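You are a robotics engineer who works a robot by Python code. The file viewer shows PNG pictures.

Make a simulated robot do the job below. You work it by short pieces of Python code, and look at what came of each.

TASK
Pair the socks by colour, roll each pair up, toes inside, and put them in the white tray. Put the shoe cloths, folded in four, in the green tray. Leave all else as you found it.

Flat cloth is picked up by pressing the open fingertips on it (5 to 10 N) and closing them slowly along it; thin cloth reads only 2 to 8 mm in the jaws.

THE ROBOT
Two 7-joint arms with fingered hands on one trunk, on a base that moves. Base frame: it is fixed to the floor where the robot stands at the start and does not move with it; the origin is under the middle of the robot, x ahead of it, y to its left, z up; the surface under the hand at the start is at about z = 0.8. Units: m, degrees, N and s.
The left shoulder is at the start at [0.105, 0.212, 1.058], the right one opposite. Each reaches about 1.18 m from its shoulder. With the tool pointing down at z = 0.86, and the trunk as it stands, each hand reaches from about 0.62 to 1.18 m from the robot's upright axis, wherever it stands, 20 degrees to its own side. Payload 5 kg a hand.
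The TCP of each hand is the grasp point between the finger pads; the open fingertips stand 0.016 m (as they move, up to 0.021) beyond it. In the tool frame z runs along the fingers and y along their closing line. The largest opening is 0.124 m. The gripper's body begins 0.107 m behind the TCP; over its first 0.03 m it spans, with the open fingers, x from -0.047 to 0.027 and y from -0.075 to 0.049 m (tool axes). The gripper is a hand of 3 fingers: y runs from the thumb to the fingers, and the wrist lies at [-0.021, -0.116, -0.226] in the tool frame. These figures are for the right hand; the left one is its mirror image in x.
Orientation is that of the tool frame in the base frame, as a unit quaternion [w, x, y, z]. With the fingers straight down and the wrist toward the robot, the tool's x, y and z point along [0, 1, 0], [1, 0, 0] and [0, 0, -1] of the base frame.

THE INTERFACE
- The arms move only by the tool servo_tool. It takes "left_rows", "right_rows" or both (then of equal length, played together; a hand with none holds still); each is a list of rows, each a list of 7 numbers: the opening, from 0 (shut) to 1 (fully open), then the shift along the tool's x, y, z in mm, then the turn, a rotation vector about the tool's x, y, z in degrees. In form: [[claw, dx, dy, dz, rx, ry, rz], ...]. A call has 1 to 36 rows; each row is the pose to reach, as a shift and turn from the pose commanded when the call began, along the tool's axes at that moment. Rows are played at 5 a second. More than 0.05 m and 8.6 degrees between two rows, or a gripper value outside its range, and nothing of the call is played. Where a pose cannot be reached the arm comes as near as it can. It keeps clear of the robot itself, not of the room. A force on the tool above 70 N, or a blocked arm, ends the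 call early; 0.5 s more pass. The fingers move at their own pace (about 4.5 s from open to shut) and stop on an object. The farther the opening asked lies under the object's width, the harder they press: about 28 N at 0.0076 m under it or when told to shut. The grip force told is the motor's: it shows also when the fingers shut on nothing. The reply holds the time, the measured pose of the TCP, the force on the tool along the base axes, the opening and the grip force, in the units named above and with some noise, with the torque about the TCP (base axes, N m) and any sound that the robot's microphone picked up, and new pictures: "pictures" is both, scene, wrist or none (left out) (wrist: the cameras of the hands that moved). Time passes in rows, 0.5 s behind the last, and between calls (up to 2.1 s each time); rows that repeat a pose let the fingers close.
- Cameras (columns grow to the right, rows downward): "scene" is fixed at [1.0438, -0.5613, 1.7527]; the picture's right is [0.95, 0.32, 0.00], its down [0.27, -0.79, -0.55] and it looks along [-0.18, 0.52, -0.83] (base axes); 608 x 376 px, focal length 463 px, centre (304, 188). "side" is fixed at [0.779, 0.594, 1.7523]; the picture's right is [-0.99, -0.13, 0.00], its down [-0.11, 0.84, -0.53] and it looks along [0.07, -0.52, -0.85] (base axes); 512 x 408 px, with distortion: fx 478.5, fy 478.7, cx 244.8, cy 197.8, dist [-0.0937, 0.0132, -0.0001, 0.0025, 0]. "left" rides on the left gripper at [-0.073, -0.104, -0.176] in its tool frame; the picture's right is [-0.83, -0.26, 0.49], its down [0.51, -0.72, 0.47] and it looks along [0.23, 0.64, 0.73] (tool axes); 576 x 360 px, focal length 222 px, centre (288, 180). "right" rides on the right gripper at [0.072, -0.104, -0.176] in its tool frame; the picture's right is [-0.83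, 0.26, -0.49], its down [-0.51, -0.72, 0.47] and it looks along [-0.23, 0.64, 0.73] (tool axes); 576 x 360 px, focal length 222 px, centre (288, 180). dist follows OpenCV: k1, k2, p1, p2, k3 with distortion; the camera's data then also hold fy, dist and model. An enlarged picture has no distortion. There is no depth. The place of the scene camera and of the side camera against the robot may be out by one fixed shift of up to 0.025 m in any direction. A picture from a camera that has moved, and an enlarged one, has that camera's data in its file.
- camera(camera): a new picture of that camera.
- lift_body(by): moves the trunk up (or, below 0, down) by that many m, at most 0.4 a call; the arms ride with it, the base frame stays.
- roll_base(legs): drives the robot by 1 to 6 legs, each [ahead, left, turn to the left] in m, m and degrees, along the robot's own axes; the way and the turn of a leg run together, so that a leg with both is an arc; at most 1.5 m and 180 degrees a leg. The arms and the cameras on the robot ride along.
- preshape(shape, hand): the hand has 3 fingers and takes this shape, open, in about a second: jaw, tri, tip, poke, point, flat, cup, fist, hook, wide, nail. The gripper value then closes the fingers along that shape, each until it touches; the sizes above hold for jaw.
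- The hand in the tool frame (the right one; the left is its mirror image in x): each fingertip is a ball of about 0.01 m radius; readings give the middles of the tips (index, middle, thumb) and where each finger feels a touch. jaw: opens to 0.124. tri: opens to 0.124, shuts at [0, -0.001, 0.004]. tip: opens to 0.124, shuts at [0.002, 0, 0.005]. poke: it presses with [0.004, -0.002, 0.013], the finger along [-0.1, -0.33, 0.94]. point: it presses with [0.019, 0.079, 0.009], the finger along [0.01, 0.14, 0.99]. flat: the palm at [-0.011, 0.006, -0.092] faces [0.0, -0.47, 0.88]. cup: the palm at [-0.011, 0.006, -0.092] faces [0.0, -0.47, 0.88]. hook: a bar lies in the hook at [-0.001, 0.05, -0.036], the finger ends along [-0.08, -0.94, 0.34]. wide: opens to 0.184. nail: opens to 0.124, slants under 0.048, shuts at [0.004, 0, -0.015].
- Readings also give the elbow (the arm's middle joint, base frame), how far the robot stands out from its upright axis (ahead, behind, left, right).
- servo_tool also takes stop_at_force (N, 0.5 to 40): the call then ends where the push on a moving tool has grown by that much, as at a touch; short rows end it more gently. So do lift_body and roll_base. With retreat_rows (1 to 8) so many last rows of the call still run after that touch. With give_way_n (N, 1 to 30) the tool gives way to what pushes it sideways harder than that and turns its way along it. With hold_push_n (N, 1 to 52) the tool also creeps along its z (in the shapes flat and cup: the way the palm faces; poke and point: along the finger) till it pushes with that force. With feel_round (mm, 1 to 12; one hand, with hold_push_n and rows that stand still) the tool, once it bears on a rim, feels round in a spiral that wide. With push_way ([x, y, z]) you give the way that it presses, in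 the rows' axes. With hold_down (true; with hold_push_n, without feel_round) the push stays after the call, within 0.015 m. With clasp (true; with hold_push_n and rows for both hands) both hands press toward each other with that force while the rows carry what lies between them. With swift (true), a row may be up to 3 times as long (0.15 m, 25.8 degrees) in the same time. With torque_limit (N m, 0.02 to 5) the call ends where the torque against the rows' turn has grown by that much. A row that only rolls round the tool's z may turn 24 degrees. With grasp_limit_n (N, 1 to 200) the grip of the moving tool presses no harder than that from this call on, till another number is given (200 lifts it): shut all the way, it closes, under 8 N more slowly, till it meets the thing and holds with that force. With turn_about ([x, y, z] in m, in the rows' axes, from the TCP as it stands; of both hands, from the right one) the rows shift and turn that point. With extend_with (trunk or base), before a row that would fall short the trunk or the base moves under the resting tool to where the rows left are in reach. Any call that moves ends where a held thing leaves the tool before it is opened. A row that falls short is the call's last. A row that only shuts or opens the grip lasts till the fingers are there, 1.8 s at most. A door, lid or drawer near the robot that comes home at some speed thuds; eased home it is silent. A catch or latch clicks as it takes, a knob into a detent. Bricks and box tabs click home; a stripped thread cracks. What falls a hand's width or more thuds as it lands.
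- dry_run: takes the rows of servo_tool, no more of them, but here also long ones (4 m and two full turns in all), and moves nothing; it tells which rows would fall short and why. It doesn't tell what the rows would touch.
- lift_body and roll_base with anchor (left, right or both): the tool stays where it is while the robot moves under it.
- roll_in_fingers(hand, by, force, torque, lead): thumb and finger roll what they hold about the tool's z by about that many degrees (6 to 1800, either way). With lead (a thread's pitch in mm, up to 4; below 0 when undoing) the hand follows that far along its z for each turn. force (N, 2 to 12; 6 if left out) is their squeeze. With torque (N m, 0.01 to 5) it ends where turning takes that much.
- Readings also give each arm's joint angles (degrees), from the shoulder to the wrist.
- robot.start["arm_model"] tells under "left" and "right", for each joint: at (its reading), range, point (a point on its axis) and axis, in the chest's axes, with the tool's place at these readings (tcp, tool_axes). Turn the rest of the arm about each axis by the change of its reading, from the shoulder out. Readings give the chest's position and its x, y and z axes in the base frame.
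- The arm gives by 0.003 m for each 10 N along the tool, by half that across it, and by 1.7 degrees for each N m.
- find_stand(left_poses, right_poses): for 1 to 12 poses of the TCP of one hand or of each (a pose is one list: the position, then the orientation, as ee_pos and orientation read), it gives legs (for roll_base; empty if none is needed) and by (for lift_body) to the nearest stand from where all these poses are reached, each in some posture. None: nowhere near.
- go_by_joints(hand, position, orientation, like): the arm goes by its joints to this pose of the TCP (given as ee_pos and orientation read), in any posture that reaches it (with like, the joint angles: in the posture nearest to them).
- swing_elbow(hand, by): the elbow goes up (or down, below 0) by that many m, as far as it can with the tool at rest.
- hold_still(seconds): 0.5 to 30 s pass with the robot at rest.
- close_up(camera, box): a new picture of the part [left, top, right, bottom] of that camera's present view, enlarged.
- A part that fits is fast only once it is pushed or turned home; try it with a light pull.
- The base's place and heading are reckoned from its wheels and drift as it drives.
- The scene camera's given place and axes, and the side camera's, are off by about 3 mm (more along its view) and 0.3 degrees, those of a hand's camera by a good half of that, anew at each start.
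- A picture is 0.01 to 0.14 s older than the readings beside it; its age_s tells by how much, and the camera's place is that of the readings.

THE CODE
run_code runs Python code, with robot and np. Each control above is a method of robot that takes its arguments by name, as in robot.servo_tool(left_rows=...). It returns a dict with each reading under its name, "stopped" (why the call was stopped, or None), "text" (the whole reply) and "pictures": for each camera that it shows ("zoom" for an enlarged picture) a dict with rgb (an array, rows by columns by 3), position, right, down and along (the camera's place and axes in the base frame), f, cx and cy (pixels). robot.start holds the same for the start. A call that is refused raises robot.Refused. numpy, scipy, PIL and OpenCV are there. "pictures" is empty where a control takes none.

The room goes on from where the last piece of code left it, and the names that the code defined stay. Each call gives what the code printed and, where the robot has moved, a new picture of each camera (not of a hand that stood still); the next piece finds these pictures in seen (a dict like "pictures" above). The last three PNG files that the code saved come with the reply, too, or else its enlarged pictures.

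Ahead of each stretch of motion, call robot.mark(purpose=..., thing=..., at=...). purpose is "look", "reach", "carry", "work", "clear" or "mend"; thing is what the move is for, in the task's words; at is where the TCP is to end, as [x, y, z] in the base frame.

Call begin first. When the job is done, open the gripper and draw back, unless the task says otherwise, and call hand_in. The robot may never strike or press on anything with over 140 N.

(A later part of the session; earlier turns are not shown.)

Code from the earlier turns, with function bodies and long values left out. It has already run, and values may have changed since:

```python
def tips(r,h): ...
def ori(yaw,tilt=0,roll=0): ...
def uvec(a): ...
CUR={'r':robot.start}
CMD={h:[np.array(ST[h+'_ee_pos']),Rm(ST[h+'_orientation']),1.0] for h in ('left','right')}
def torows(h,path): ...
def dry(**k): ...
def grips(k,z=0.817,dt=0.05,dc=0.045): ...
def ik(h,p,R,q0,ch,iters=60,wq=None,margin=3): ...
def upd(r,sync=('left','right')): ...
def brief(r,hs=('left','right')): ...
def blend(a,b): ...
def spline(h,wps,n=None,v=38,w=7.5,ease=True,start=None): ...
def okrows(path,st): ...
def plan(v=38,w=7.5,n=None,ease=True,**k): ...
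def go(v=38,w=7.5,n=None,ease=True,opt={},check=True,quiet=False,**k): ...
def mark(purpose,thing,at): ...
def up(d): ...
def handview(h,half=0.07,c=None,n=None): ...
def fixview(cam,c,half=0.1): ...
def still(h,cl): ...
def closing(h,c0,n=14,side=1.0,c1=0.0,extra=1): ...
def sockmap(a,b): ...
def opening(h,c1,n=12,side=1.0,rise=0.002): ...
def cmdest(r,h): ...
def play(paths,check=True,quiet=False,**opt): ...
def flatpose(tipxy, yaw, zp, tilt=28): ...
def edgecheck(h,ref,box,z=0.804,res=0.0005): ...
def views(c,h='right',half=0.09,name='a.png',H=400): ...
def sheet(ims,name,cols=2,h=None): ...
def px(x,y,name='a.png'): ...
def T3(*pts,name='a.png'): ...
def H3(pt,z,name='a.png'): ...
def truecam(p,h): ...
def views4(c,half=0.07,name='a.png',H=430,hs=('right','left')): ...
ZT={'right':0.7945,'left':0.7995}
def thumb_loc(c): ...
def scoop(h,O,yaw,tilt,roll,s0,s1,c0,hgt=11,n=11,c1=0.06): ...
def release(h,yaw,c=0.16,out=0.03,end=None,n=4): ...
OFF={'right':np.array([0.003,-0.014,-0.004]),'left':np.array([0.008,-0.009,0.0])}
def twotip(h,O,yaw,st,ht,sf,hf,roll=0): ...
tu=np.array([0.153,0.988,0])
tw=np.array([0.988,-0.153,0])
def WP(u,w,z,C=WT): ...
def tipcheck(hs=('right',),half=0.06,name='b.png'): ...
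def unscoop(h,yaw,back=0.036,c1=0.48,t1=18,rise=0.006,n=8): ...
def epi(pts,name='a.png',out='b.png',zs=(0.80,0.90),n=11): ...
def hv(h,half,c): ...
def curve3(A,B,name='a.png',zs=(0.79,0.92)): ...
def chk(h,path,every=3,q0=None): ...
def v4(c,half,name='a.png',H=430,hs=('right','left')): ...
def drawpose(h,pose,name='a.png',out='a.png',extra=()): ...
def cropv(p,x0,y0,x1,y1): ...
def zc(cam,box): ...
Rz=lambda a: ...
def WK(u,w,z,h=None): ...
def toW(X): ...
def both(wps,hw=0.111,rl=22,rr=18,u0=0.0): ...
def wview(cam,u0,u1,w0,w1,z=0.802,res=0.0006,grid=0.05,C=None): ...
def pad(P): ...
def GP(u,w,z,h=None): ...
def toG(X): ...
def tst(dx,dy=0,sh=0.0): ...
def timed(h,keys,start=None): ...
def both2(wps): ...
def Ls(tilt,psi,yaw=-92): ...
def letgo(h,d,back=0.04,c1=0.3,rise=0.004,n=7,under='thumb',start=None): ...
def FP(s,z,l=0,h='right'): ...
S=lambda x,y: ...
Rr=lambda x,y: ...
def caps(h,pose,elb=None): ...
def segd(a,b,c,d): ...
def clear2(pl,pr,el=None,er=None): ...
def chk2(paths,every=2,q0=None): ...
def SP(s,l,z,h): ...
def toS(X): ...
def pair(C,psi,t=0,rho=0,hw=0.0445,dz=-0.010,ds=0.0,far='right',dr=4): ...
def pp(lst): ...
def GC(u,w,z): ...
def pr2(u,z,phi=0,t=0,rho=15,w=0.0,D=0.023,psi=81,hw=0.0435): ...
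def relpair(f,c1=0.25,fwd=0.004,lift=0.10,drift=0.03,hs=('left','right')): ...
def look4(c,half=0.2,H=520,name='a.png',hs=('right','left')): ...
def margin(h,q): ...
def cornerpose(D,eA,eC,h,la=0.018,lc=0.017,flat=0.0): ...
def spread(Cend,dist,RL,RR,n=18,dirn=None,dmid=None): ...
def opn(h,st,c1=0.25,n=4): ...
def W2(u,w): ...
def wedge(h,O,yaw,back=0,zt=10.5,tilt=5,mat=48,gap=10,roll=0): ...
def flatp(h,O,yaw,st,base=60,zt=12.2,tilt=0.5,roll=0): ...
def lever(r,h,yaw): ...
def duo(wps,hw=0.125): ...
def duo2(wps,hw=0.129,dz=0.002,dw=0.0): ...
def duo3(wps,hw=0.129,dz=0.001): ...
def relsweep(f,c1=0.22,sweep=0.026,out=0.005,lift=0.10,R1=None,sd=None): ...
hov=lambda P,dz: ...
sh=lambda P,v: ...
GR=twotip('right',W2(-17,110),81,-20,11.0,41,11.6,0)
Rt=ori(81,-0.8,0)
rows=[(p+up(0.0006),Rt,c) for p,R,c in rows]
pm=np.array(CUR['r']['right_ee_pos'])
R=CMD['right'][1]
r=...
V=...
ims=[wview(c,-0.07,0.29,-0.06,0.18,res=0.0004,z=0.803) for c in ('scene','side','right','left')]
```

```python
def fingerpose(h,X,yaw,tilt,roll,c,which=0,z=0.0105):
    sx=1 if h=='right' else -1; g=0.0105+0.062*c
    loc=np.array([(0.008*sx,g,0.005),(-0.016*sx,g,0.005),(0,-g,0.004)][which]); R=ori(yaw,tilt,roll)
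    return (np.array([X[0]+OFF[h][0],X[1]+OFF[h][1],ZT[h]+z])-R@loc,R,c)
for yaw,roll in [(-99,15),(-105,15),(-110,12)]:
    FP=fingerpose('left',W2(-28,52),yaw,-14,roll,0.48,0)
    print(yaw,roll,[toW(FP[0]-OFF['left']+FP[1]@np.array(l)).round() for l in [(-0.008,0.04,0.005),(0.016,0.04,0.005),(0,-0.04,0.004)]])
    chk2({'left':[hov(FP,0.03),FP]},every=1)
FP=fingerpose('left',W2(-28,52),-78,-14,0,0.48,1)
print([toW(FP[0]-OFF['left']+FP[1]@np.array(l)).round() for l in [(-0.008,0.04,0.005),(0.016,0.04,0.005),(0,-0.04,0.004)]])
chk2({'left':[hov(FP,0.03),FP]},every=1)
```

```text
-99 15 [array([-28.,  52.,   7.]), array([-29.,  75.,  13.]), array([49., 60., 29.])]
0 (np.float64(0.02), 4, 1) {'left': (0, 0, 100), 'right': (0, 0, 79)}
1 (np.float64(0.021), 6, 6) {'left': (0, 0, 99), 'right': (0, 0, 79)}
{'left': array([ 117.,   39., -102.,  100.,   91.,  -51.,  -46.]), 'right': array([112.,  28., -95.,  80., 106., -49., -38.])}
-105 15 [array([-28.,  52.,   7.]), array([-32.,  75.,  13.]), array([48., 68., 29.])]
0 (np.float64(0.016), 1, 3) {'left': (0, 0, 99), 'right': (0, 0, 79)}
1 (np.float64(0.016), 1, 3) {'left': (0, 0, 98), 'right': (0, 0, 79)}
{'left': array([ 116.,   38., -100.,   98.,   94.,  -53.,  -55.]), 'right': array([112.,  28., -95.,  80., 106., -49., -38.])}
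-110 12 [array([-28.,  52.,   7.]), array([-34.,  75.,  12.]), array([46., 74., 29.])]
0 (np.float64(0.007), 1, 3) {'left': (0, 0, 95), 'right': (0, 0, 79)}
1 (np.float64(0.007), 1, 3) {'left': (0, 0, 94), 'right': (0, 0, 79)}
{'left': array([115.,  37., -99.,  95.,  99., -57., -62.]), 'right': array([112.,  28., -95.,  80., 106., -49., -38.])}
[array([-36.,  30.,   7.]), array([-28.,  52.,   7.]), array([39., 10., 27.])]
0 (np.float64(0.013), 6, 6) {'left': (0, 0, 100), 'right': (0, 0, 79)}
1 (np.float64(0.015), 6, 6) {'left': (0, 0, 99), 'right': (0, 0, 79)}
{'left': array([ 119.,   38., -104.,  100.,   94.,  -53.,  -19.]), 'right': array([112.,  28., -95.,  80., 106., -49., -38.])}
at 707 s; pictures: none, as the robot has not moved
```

```python
FP=fingerpose('left',W2(-27,52),-99,-12,14,0.48,0)
pr=CMD['right']
P=plan(n=9,left=[hov(FP,0.035),hov(FP,0.006)],right=[(pr[0]-up(0.005)-tu*0.004,pr[1],0)])
chk2(P,every=2)
mark('mend','purple shoe cloth',FP[0])
r=play(P)
r=play({'left':[tuple(CMD['left'])]*3},hold_push_n=3); print([toW(a-OFF['left']) for a in tips(r,'left')])
V=[hv('right',0.06,WK(-0.02,0.06,0.81)),hv('left',0.06,WK(-0.02,0.04,0.805))]
sheet(V,'a.png',h=560)
```

```text
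0 (np.float64(0.034), 5, 8) {'left': (0, 0, 102), 'right': (0, 0, 79)}
2 (np.float64(0.028), 6, 7) {'left': (0, 0, 100), 'right': (0, 0, 79)}
4 (np.float64(0.017), 4, 1) {'left': (0, 0, 99), 'right': (0, 0, 79)}
6 (np.float64(0.018), 6, 6) {'left': (0, 0, 99), 'right': (0, 0, 79)}
8 (np.float64(0.018), 6, 6) {'left': (0, 0, 99), 'right': (0, 0, 79)}
{'left': array([ 117.,   39., -100.,   99.,   94.,  -51.,  -48.]), 'right': array([111.,  28., -95.,  80., 106., -49., -39.])}
t 708.6 stopped: None
  left [0.952, -0.0716, 0.8309] w 0.0586 gf 0.0 F [0.2, -0.3, 0.4] q [116.0, 39.6, -99.6, 99.2, 93.4, -51.5, -48.2] elb [0.685, 0.3581, 1.1649]
  right [1.0176, -0.1018, 0.8178] w 0.0006 gf 28.3 F [0.0, -0.2, -0.4] q [111.1, 28.3, -94.9, 79.7, 105.9, -49.0, -38.8] elb [0.7269, -0.5379, 1.1281]
   left joints allow a turn about the tool's z of: [70.0, -140.0] | right joints allow a turn about the tool's z of: [70.0, -130.0]
t 709.4 stopped: None
  left [0.9519, -0.0719, 0.8304] w 0.0586 gf 0.1 F [0.3, -1.1, 4.3] q [115.9, 39.6, -99.5, 99.2, 93.4, -51.4, -48.2] elb [0.684, 0.3581, 1.1639]
   left_mean force: [0.12, -0.28, 1.89] | left_touch: [[-0.0137, 0.0415, 0.0155], -, -] | right_mean force: [0.07, -0.2, -0.46] | left joints allow a turn about the tool's z of: [70.0, -140.0]
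[array([-25.8,  53. ,  13. ]), array([-26.6,  74.3,  18.1]), array([51. , 59.9, 31.3])]
at 709 s; pictures: scene, right, left, side, a.png
```

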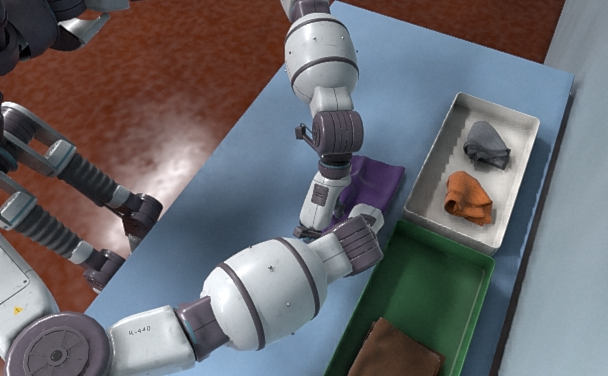

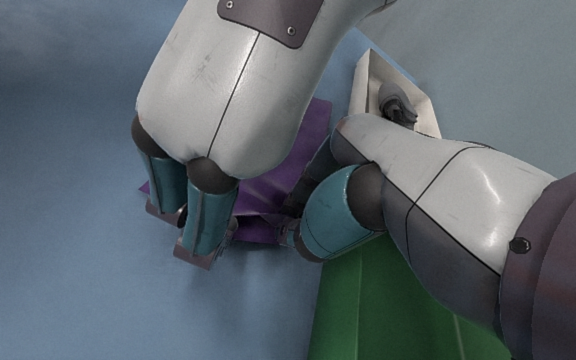

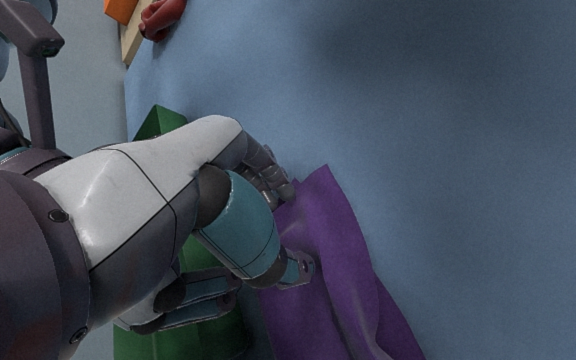

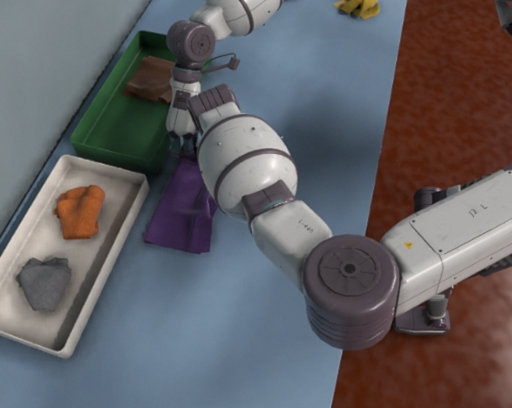

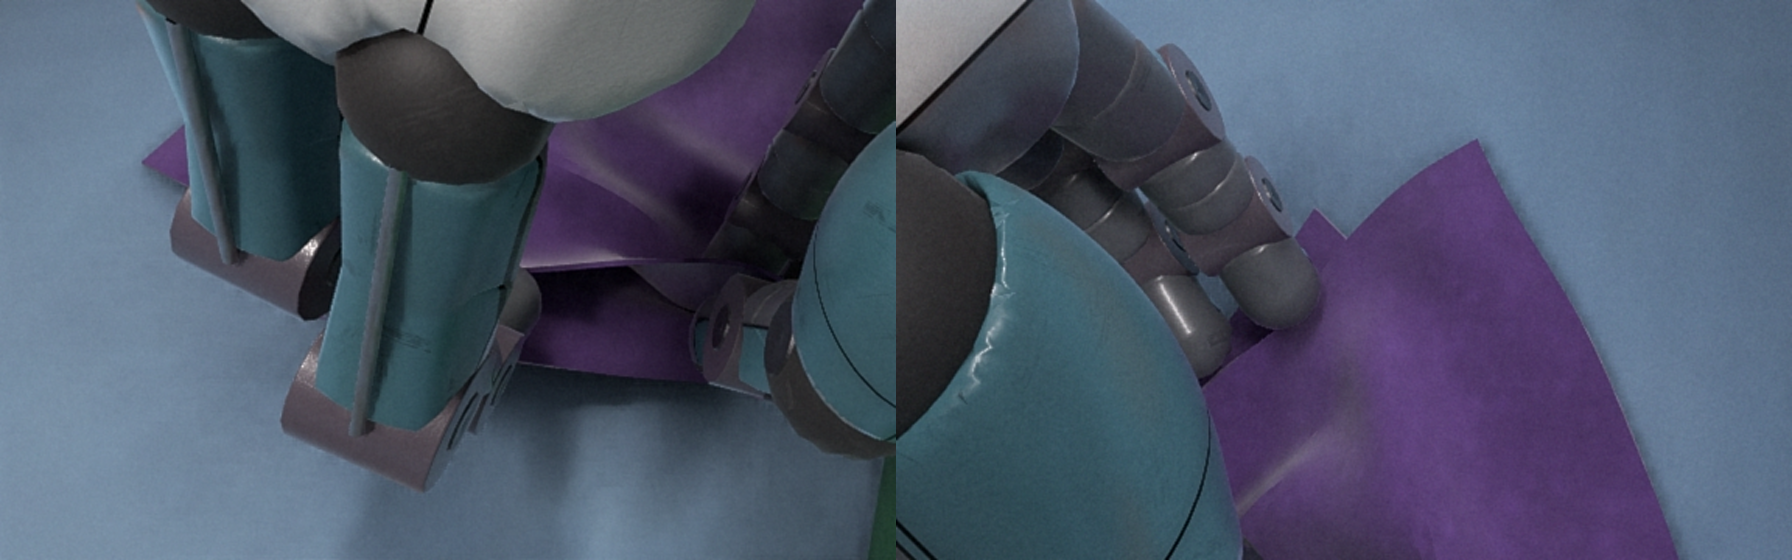

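```python
p,R,c=CMD['left']; d=-tw*0.022-tu*0.002
r=play({'left':[(p+d*k,R,c) for k in (0.1,0.3,0.55,0.8,1.0)]},hold_push_n=3); print([toW(a-OFF['left']) for a in tips(r,'left')],r['right_width'],r['right_contact_force'])
V=[hv('right',0.07,WK(-0.02,0.06,0.81)),hv('left',0.06,WK(-0.02,0.02,0.805))]
sheet(V,'a.png',h=560)
```

```text
t 710.9 stopped: None
  left [0.9314, -0.0704, 0.8293] w 0.0586 gf 0.1 F [2.0, -0.3, 6.0] q [115.6, 41.2, -99.6, 102.7, 91.3, -50.9, -45.6] elb [0.6771, 0.369, 1.163]
   left_touch: [[-0.0137, 0.0393, 0.0162], -, -] | left joints allow a turn about the tool's z of: [80.0, -180.0]
[array([-26.5,  32.1,  13.2]), array([-28.2,  54. ,  17.1]), array([49.3, 39.3, 30.1])] 0.0006 [-0.3, -0.2, -0.4]
at 711 s; pictures: scene, left, side, a.png
```

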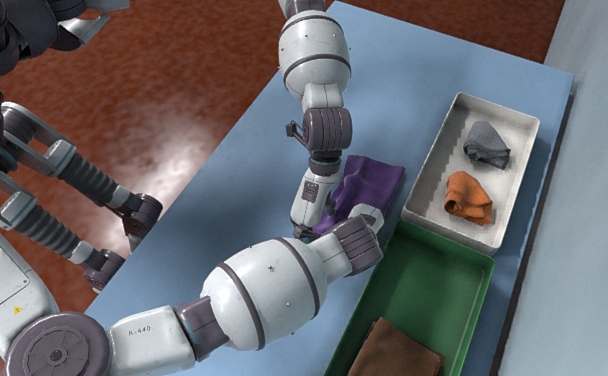

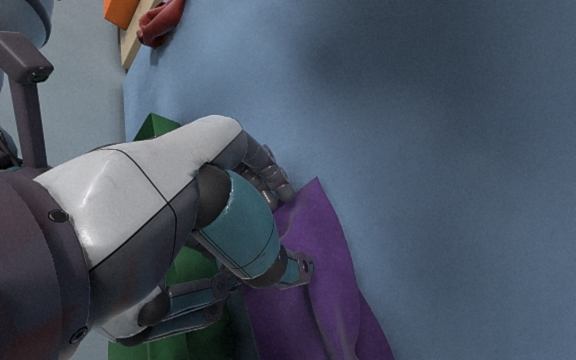

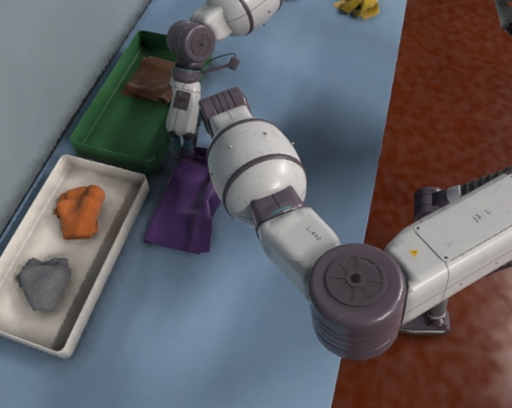

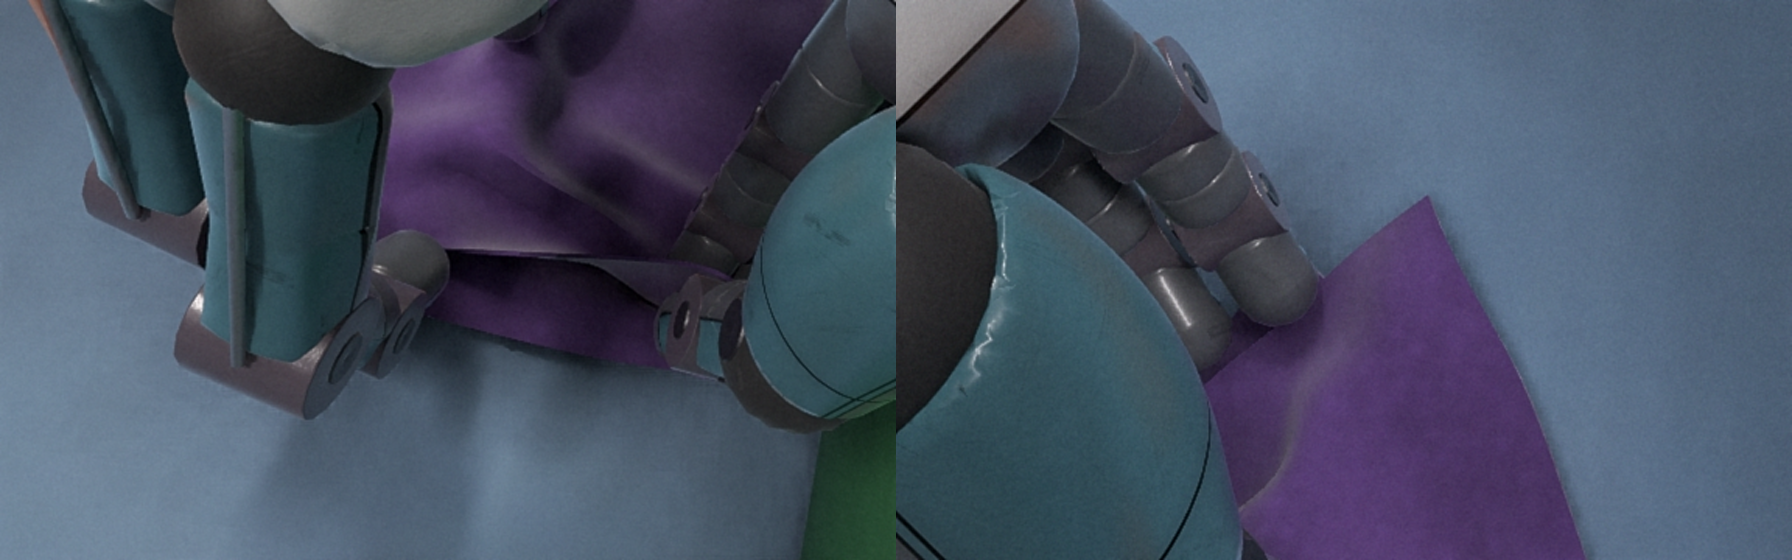

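```python
pm=np.array(CUR['r']['left_ee_pos']); CMD['left'][0]=pm
LP=twotip('left',W2(-30,33),-99,-62,14.4,18,9.0,4)
P={'left':timed('left',[(2,pm+up(0.010)-tu*0.003,CMD['left'][1],0.48),(7,LP[0]+up(0.022),LP[1],LP[2])])}
chk2(P,every=2)
mark('reach','purple shoe cloth',LP[0])
r=play(P)
V=[hv('right',0.07,WK(-0.02,0.06,0.81)),hv('left',0.06,WK(-0.02,0.02,0.805))]
sheet(V,'a.png',h=560)
ims=[wview(c,-0.07,0.29,-0.06,0.18,res=0.0004,z=0.803) for c in ('scene','side','right','left')]
sheet(ims,'b.png',h=500)
```

```text
0 (np.float64(0.038), 6, 6) {'left': (0, 0, 102), 'right': (0, 0, 79)}
2 (np.float64(0.034), 6, 8) {'left': (0, 0, 101), 'right': (0, 0, 79)}
4 (np.float64(0.029), 6, 6) {'left': (0, 0, 99), 'right': (0, 0, 79)}
6 (np.float64(0.022), 6, 6) {'left': (0, 0, 96), 'right': (0, 0, 79)}
{'left': array([113.,  40., -95.,  97., 106., -55., -52.]), 'right': array([111.,  28., -95.,  80., 106., -49., -39.])}
t 712.7 stopped: None
  left [0.9226, -0.0866, 0.8352] w 0.0589 gf 0.1 F [0.4, -0.3, 0.1] q [112.2, 40.1, -94.8, 97.0, 105.3, -54.8, -51.3] elb [0.6799, 0.3611, 1.1432]
   left joints allow a turn about the tool's z of: [70.0, -170.0]
at 713 s; pictures: scene, left, side, a.png, b.png
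```

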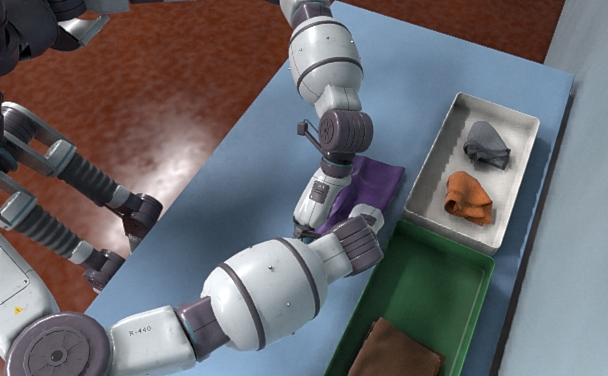

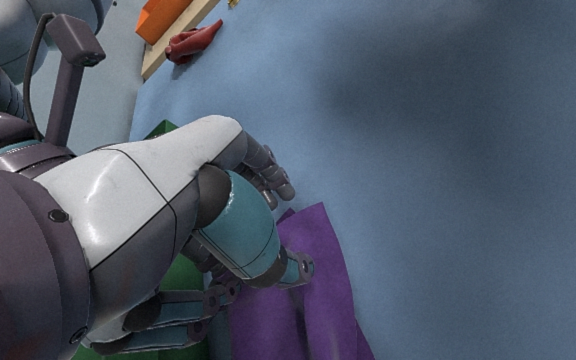

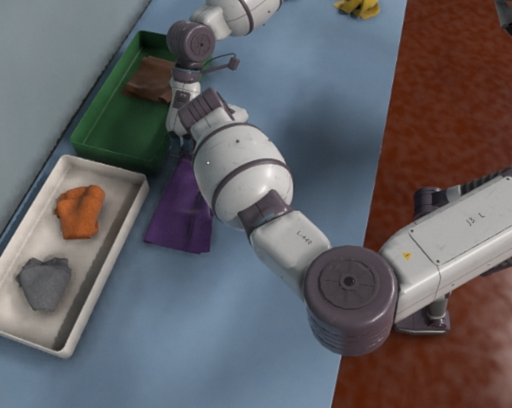

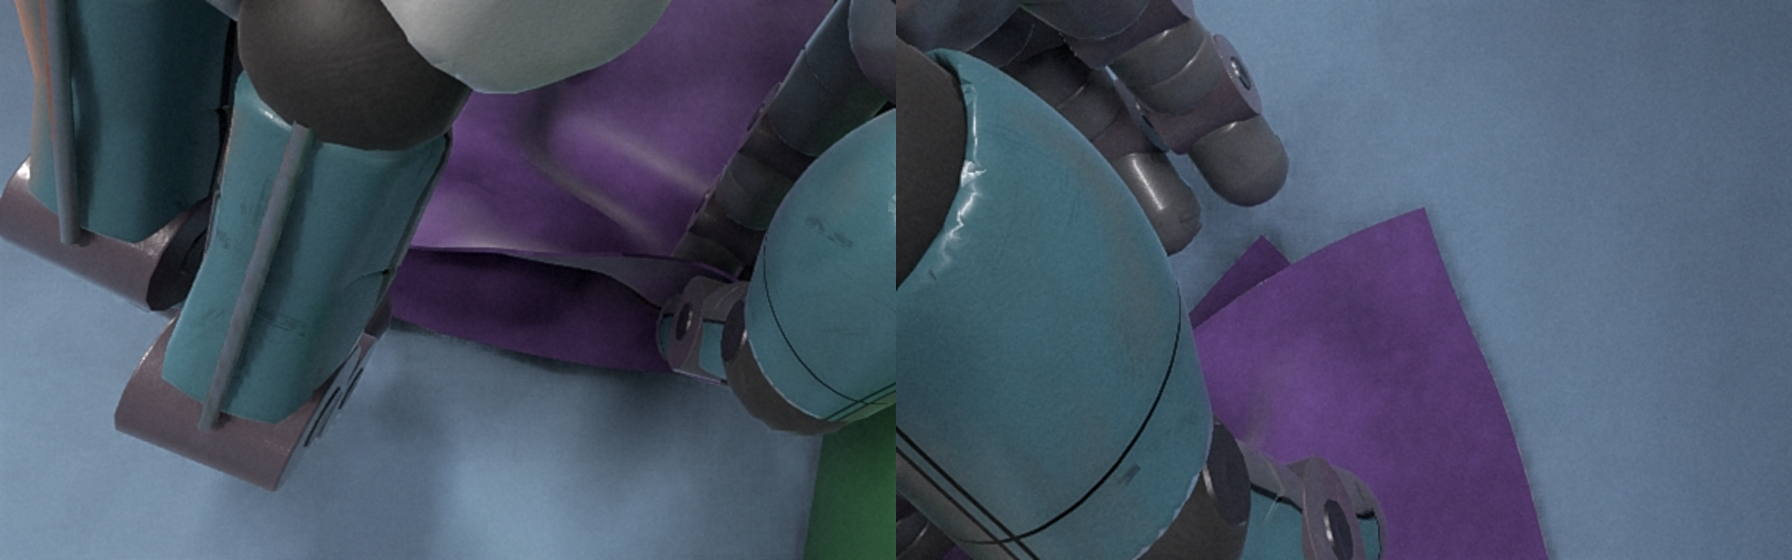

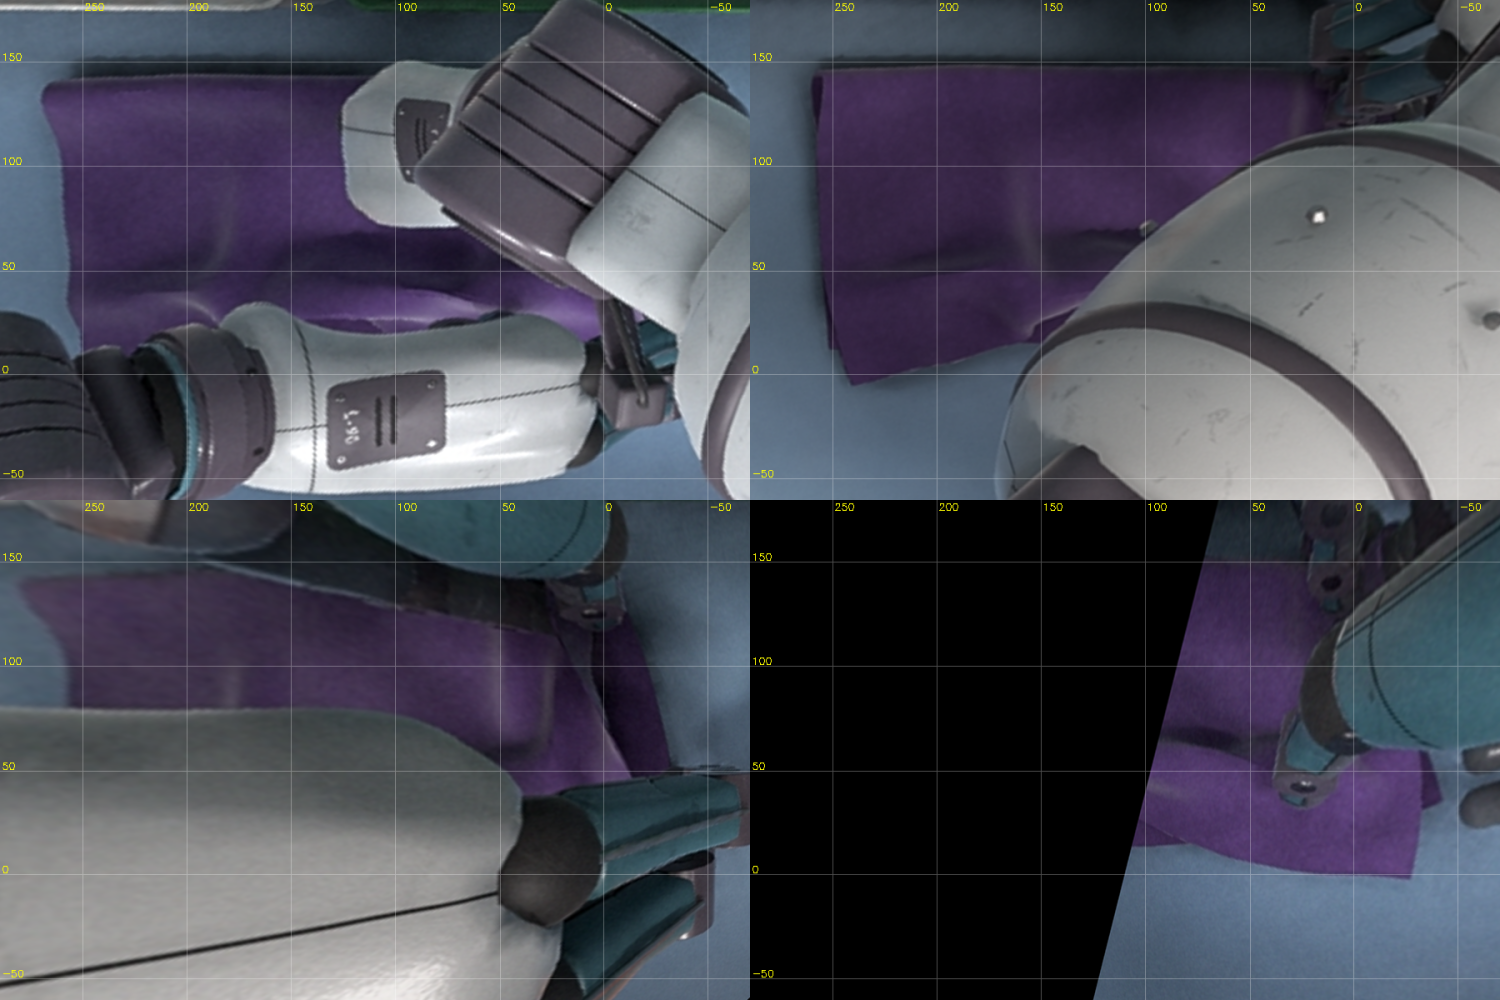

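```python
pr=CMD['right']
for yaw,wt,rr in [(-99,46,9),(-95,45,9),(-95,45,12)]:
    LP=twotip('left',W2(30,wt),yaw,0,14.4,80,9.0,2.5)
    RP=(pr[0]+tw*0.002,ori(81,-0.8,rr),0)
    CMDs=dict(CMD); CMD['left']=list(LP); cl=closing('left',LP[2],n=4,side=-1); CMD.update(CMDs)
    print(yaw,rr,[toW(LP[0]-OFF['left']+LP[1]@np.array(l)).round() for l in [(-0.008,0.04,0.005),(0.016,0.04,0.005),(0,-0.04,0.004)]])
    chk2({'left':[LP]+cl,'right':[RP]*6},every=2)
```

```text
-99 9 [array([-50.,  38.,   4.]), array([-50.,  62.,   5.]), array([30., 46., 11.])]
0 (np.float64(0.025), 6, 6) {'left': (0, 0, 92), 'right': (0, 0, 71)}
2 (np.float64(0.024), 6, 6) {'left': (0, 0, 92), 'right': (0, 0, 71)}
4 (np.float64(0.025), 6, 6) {'left': (0, 0, 92), 'right': (0, 0, 71)}
5 (np.float64(0.025), 6, 6) {'left': (0, 0, 92), 'right': (0, 0, 71)}
{'left': array([111.,  40., -94.,  92., 108., -57., -56.]), 'right': array([110.,  25., -92.,  72., 114., -57., -43.])}
-95 9 [array([-50.,  42.,   4.]), array([-49.,  66.,   5.]), array([30., 45., 11.])]
0 (np.float64(0.024), 6, 6) {'left': (0, 0, 93), 'right': (0, 0, 71)}
2 (np.float64(0.024), 6, 6) {'left': (0, 0, 93), 'right': (0, 0, 71)}
4 (np.float64(0.024), 6, 6) {'left': (0, 0, 93), 'right': (0, 0, 71)}
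5 (np.float64(0.024), 6, 6) {'left': (0, 0, 93), 'right': (0, 0, 71)}
{'left': array([111.,  40., -95.,  94., 106., -55., -52.]), 'right': array([110.,  25., -92.,  72., 114., -57., -43.])}
-95 12 [array([-50.,  42.,   4.]), array([-49.,  66.,   5.]), array([30., 45., 11.])]
0 (np.float64(0.03), 6, 6) {'left': (0, 0, 93), 'right': (0, 0, 68)}
2 (np.float64(0.03), 5, 1) {'left': (0, 0, 93), 'right': (0, 0, 68)}
4 (np.float64(0.03), 5, 1) {'left': (0, 0, 93), 'right': (0, 0, 68)}
5 (np.float64(0.03), 5, 1) {'left': (0, 0, 93), 'right': (0, 0, 68)}
{'left': array([111.,  40., -95.,  94., 106., -55., -52.]), 'right': array([109.,  24., -92.,  69., 117., -59., -44.])}
at 713 s; pictures: none, as the robot has not moved
```

```python
LP=twotip('left',W2(28,46),-97,0,14.4,79,9.0,2.0)
RP=(pr[0]+tw*0.001,ori(81,-0.8,7),0)
P=plan(n=6,left=[hov(LP,0.018),hov(LP,0.005)],right=[RP])
chk2(P,every=2)
r=play(P)
r=play({'left':[tuple(CMD['left'])]*3},hold_push_n=5); print(lever(r,'left',-97),[toW(a-OFF['left']) for a in tips(r,'left')])
V=[hv('right',0.07,WK(-0.02,0.06,0.81)),hv('left',0.06,WK(-0.02,0.04,0.805))]
sheet(V,'a.png',h=560)
```

```text
0 (np.float64(0.02), 6, 6) {'left': (0, 0, 96), 'right': (0, 0, 79)}
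2 (np.float64(0.012), 6, 6) {'left': (0, 0, 93), 'right': (0, 0, 76)}
4 (np.float64(0.018), 6, 6) {'left': (0, 0, 92), 'right': (0, 0, 74)}
5 (np.float64(0.018), 6, 6) {'left': (0, 0, 92), 'right': (0, 0, 73)}
{'left': array([111.,  38., -95.,  93., 107., -55., -51.]), 'right': array([110.,  26., -93.,  74., 112., -55., -42.])}
t 714.3 stopped: None
  left [0.9365, -0.0936, 0.8221] w 0.0586 gf 0.0 F [0.2, 0.0, 5.9] q [111.4, 37.7, -95.1, 92.8, 106.9, -55.1, -51.6] elb [0.69, 0.345, 1.1359]
  right [1.0187, -0.1024, 0.818] w 0.0006 gf 28.7 F [-0.3, 0.2, -0.1] q [110.3, 26.0, -93.6, 73.4, 112.9, -54.9, -42.2] elb [0.734, -0.521, 1.121]
   left_touch: [[-0.0133, 0.0407, 0.0155], -, -] | left joints allow a turn about the tool's z of: [70.0, -180.0] | right joints allow a turn about the tool's z of: [70.0, -90.0]
t 715.1 stopped: None
  left [0.937, -0.0932, 0.8218] w 0.0592 gf 0.1 F [1.1, -0.3, 4.7] q [111.4, 37.7, -95.0, 92.7, 107.1, -55.2, -51.5] elb [0.69, 0.345, 1.1359]
   left_mean force: [1.15, -0.32, 5.26] | left_touch: [[-0.0135, 0.0409, 0.0161], -, -] | right_mean force: [-0.29, 0.2, -0.13] | left joints allow a turn about the tool's z of: [70.0, -180.0]
(30, 4.7) [array([-51. ,  39.6,  10.8]), array([-50.1,  63.5,  11.8]), array([27.8, 46.1, 16.9])]
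at 715 s; pictures: scene, right, left, side, a.png
```

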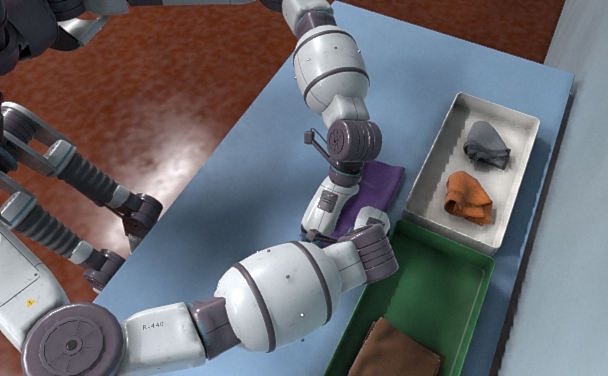

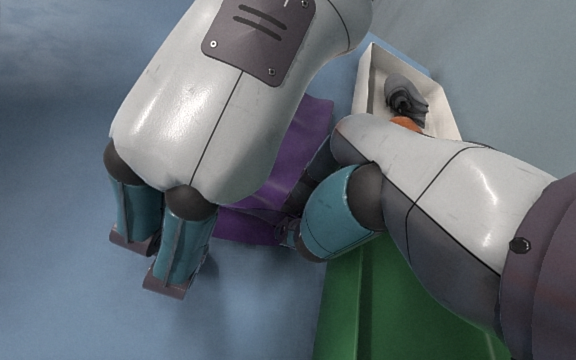

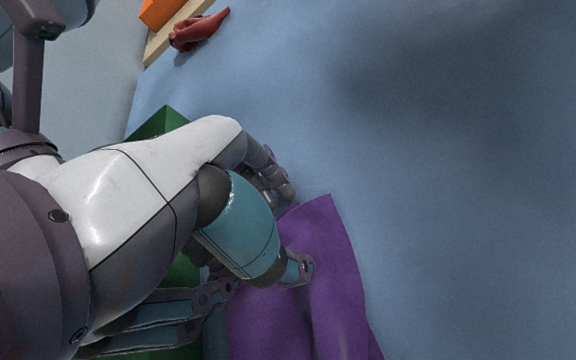

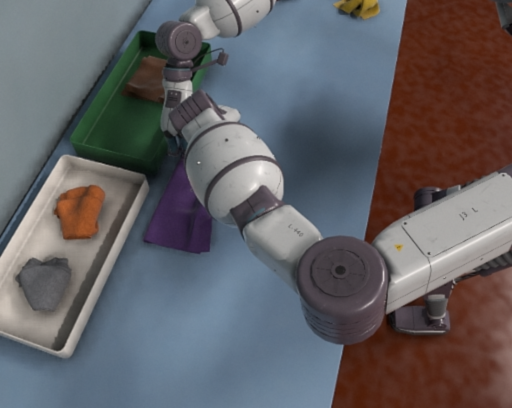

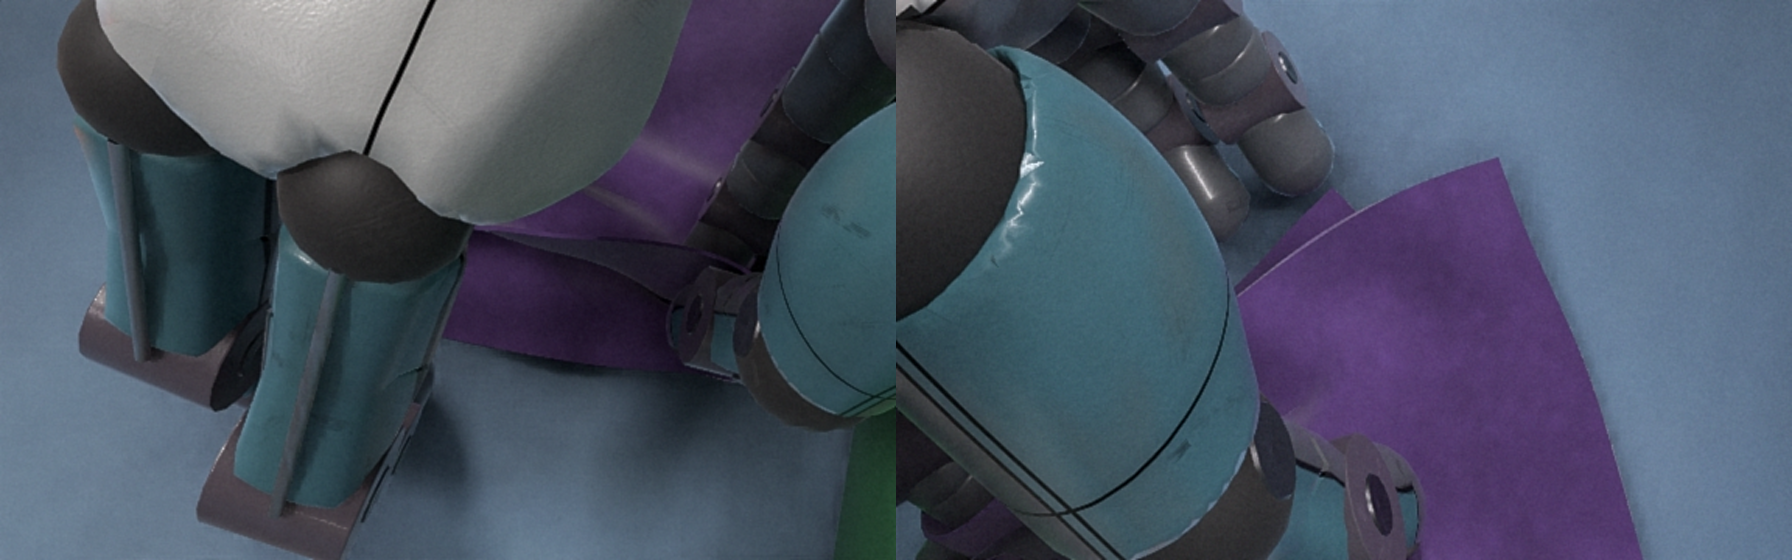

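```python
rows=closing('left',LP[2],n=14,side=-1)
tl=np.degrees(np.arctan2(9.0-14.4,79)); Rt=ori(-97,tl+0.4,0.3); rows=[(p,Rt,c) for p,R,c in rows]
chk2({'left':rows},every=5)
mark('work','purple shoe cloth',rows[-1][0])
r=play({'left':rows},hold_push_n=5); print([toW(a-OFF['left']) for a in tips(r,'left')]); brief(r)
V=[hv('right',0.07,WK(0.0,0.06,0.81)),hv('left',0.06,WK(0.01,0.04,0.805))]
sheet(V,'a.png',h=560)
```

```text
0 (np.float64(0.014), 6, 6) {'left': (0, 0, 91), 'right': (0, 0, 73)}
5 (np.float64(0.014), 6, 6) {'left': (0, 0, 91), 'right': (0, 0, 73)}
10 (np.float64(0.014), 6, 6) {'left': (0, 0, 91), 'right': (0, 0, 73)}
14 (np.float64(0.014), 6, 6) {'left': (0, 0, 91), 'right': (0, 0, 73)}
{'left': array([111.,  39., -94.,  91., 109., -57., -54.]), 'right': array([110.,  26., -93.,  74., 113., -55., -42.])}
t 718.6 stopped: None
  left [0.9398, -0.0668, 0.8192] w 0.0105 gf 27.8 F [0.1, -1.7, 5.6] q [110.2, 39.4, -93.6, 91.1, 109.2, -57.7, -54.5] elb [0.6808, 0.3562, 1.13]
   left_mean force: [-0.1, -1.65, 6.29] | left_touch: [[-0.0131, 0.0147, 0.0152], -, -] | right_mean force: [-0.69, 0.38, -0.1] | left joints allow a turn about the tool's z of: [80.0, -170.0]
[array([ 1.6, 38.3, 12. ]), array([ 2.2, 62.7, 12.9]), array([20. , 44.4, 16.8])]
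t 718.6 stopped: None
  left [0.9398, -0.0668, 0.8192] w 0.0105 gf 27.8 F [0.1, -1.7, 5.6] q [110.2, 39.4, -93.6, 91.1, 109.2, -57.7, -54.5] elb [0.6808, 0.3562, 1.13]
  right [1.0182, -0.1023, 0.8182] w 0.0006 gf 27.9 F [-0.9, 0.4, -0.1] q [110.3, 26.1, -93.6, 73.5, 112.9, -54.9, -42.1] elb [0.7341, -0.521, 1.1222]
   left_mean force: [-0.1, -1.65, 6.29] | left_touch: [[-0.0131, 0.0147, 0.0152], -, -] | right_mean force: [-0.69, 0.38, -0.1] | left joints allow a turn about the tool's z of: [80.0, -170.0]
at 719 s; pictures: scene, left, side, a.png
```

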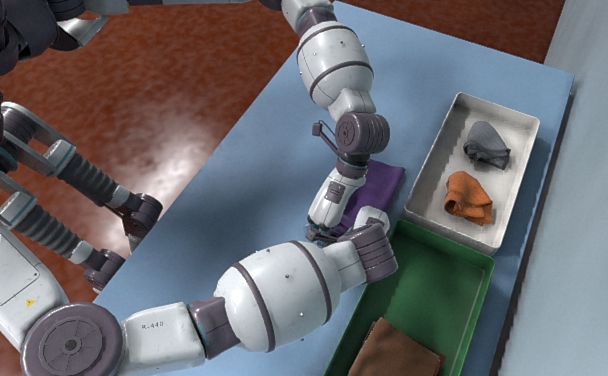

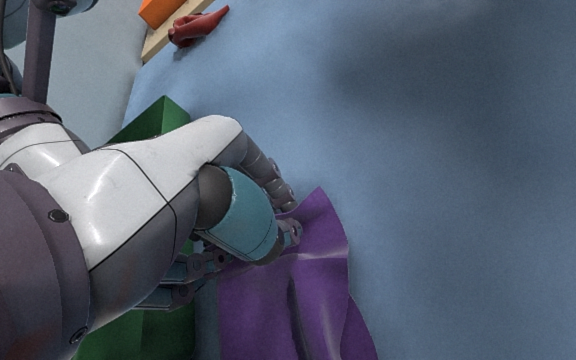

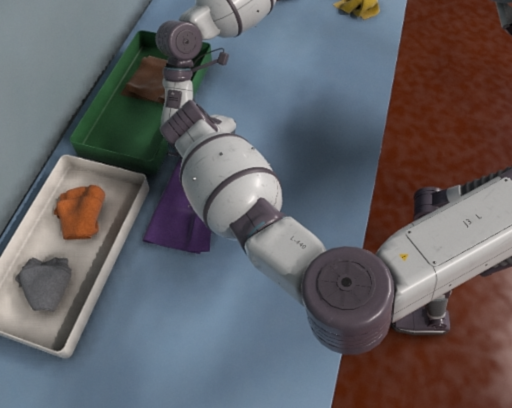

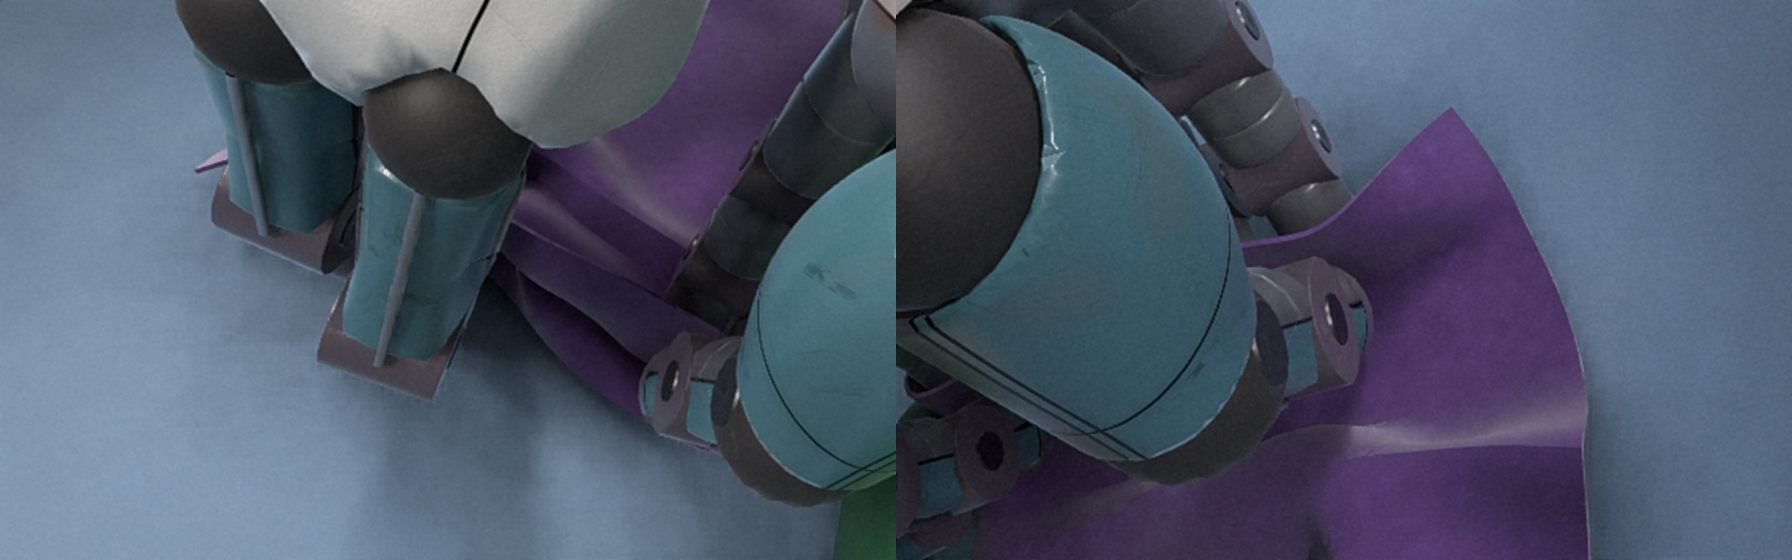

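```python
pl=np.array(CUR['r']['left_ee_pos']); CMD['left'][0]=pl
print(toW(pl-OFF['left']),toW(CMD['right'][0]-OFF['right']))
P=plan(n=8,left=[(pl+up(0.02)+tu*0.003,CMD['left'][1],0),(WK(0.035,0.036,0.885,'left'),ori(-98,-1,4),0)],right=[(CMD['right'][0]+up(0.017)+tu*0.006,CMD['right'][1],0),(WK(0.033,0.116,0.885,'right'),ori(82,0,4),0)])
chk2(P,every=3)
mark('carry','purple shoe cloth',WK(0.034,0.076,0.885))
r=play(P)
V=[hv('right',0.09,WK(0.04,0.07,0.85)),hv('left',0.09,WK(0.04,0.05,0.85)),fixview('scene',WK(0.12,0.07,0.83),0.14),fixview('side',WK(0.12,0.07,0.83),0.14)]
sheet(V,'a.png',h=540)
```

```text
[14.4 46.1 16.2] [  0.9 126.   21. ]
0 (np.float64(0.014), 6, 6) {'left': (0, 0, 91), 'right': (0, 0, 73)}
3 (np.float64(0.014), 6, 6) {'left': (0, 0, 93), 'right': (0, 0, 75)}
6 (np.float64(0.016), 6, 6) {'left': (0, 0, 96), 'right': (0, 0, 77)}
7 (np.float64(0.017), 6, 6) {'left': (0, 0, 96), 'right': (0, 0, 77)}
{'left': array([113.,  45., -91.,  97., 111., -59., -55.]), 'right': array([115.,  25., -93.,  78., 111., -54., -37.])}
t 720.9 stopped: None
  left [0.9326, -0.0445, 0.885] w 0.0037 gf 28.1 F [1.3, -0.6, -0.1] q [113.3, 44.8, -90.7, 97.0, 111.0, -58.6, -55.2] elb [0.6569, 0.392, 1.1539]
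  right [1.0136, -0.0689, 0.8818] w 0.0006 gf 28.0 F [-1.1, 0.2, -0.3] q [114.9, 25.4, -93.1, 77.9, 111.2, -54.7, -37.1] elb [0.7409, -0.516, 1.156]
   left joints allow a turn about the tool's z of: [80.0, -180.0] | right joints allow a turn about the tool's z of: [80.0, -130.0]
at 721 s; pictures: scene, right, left, side, a.png
```

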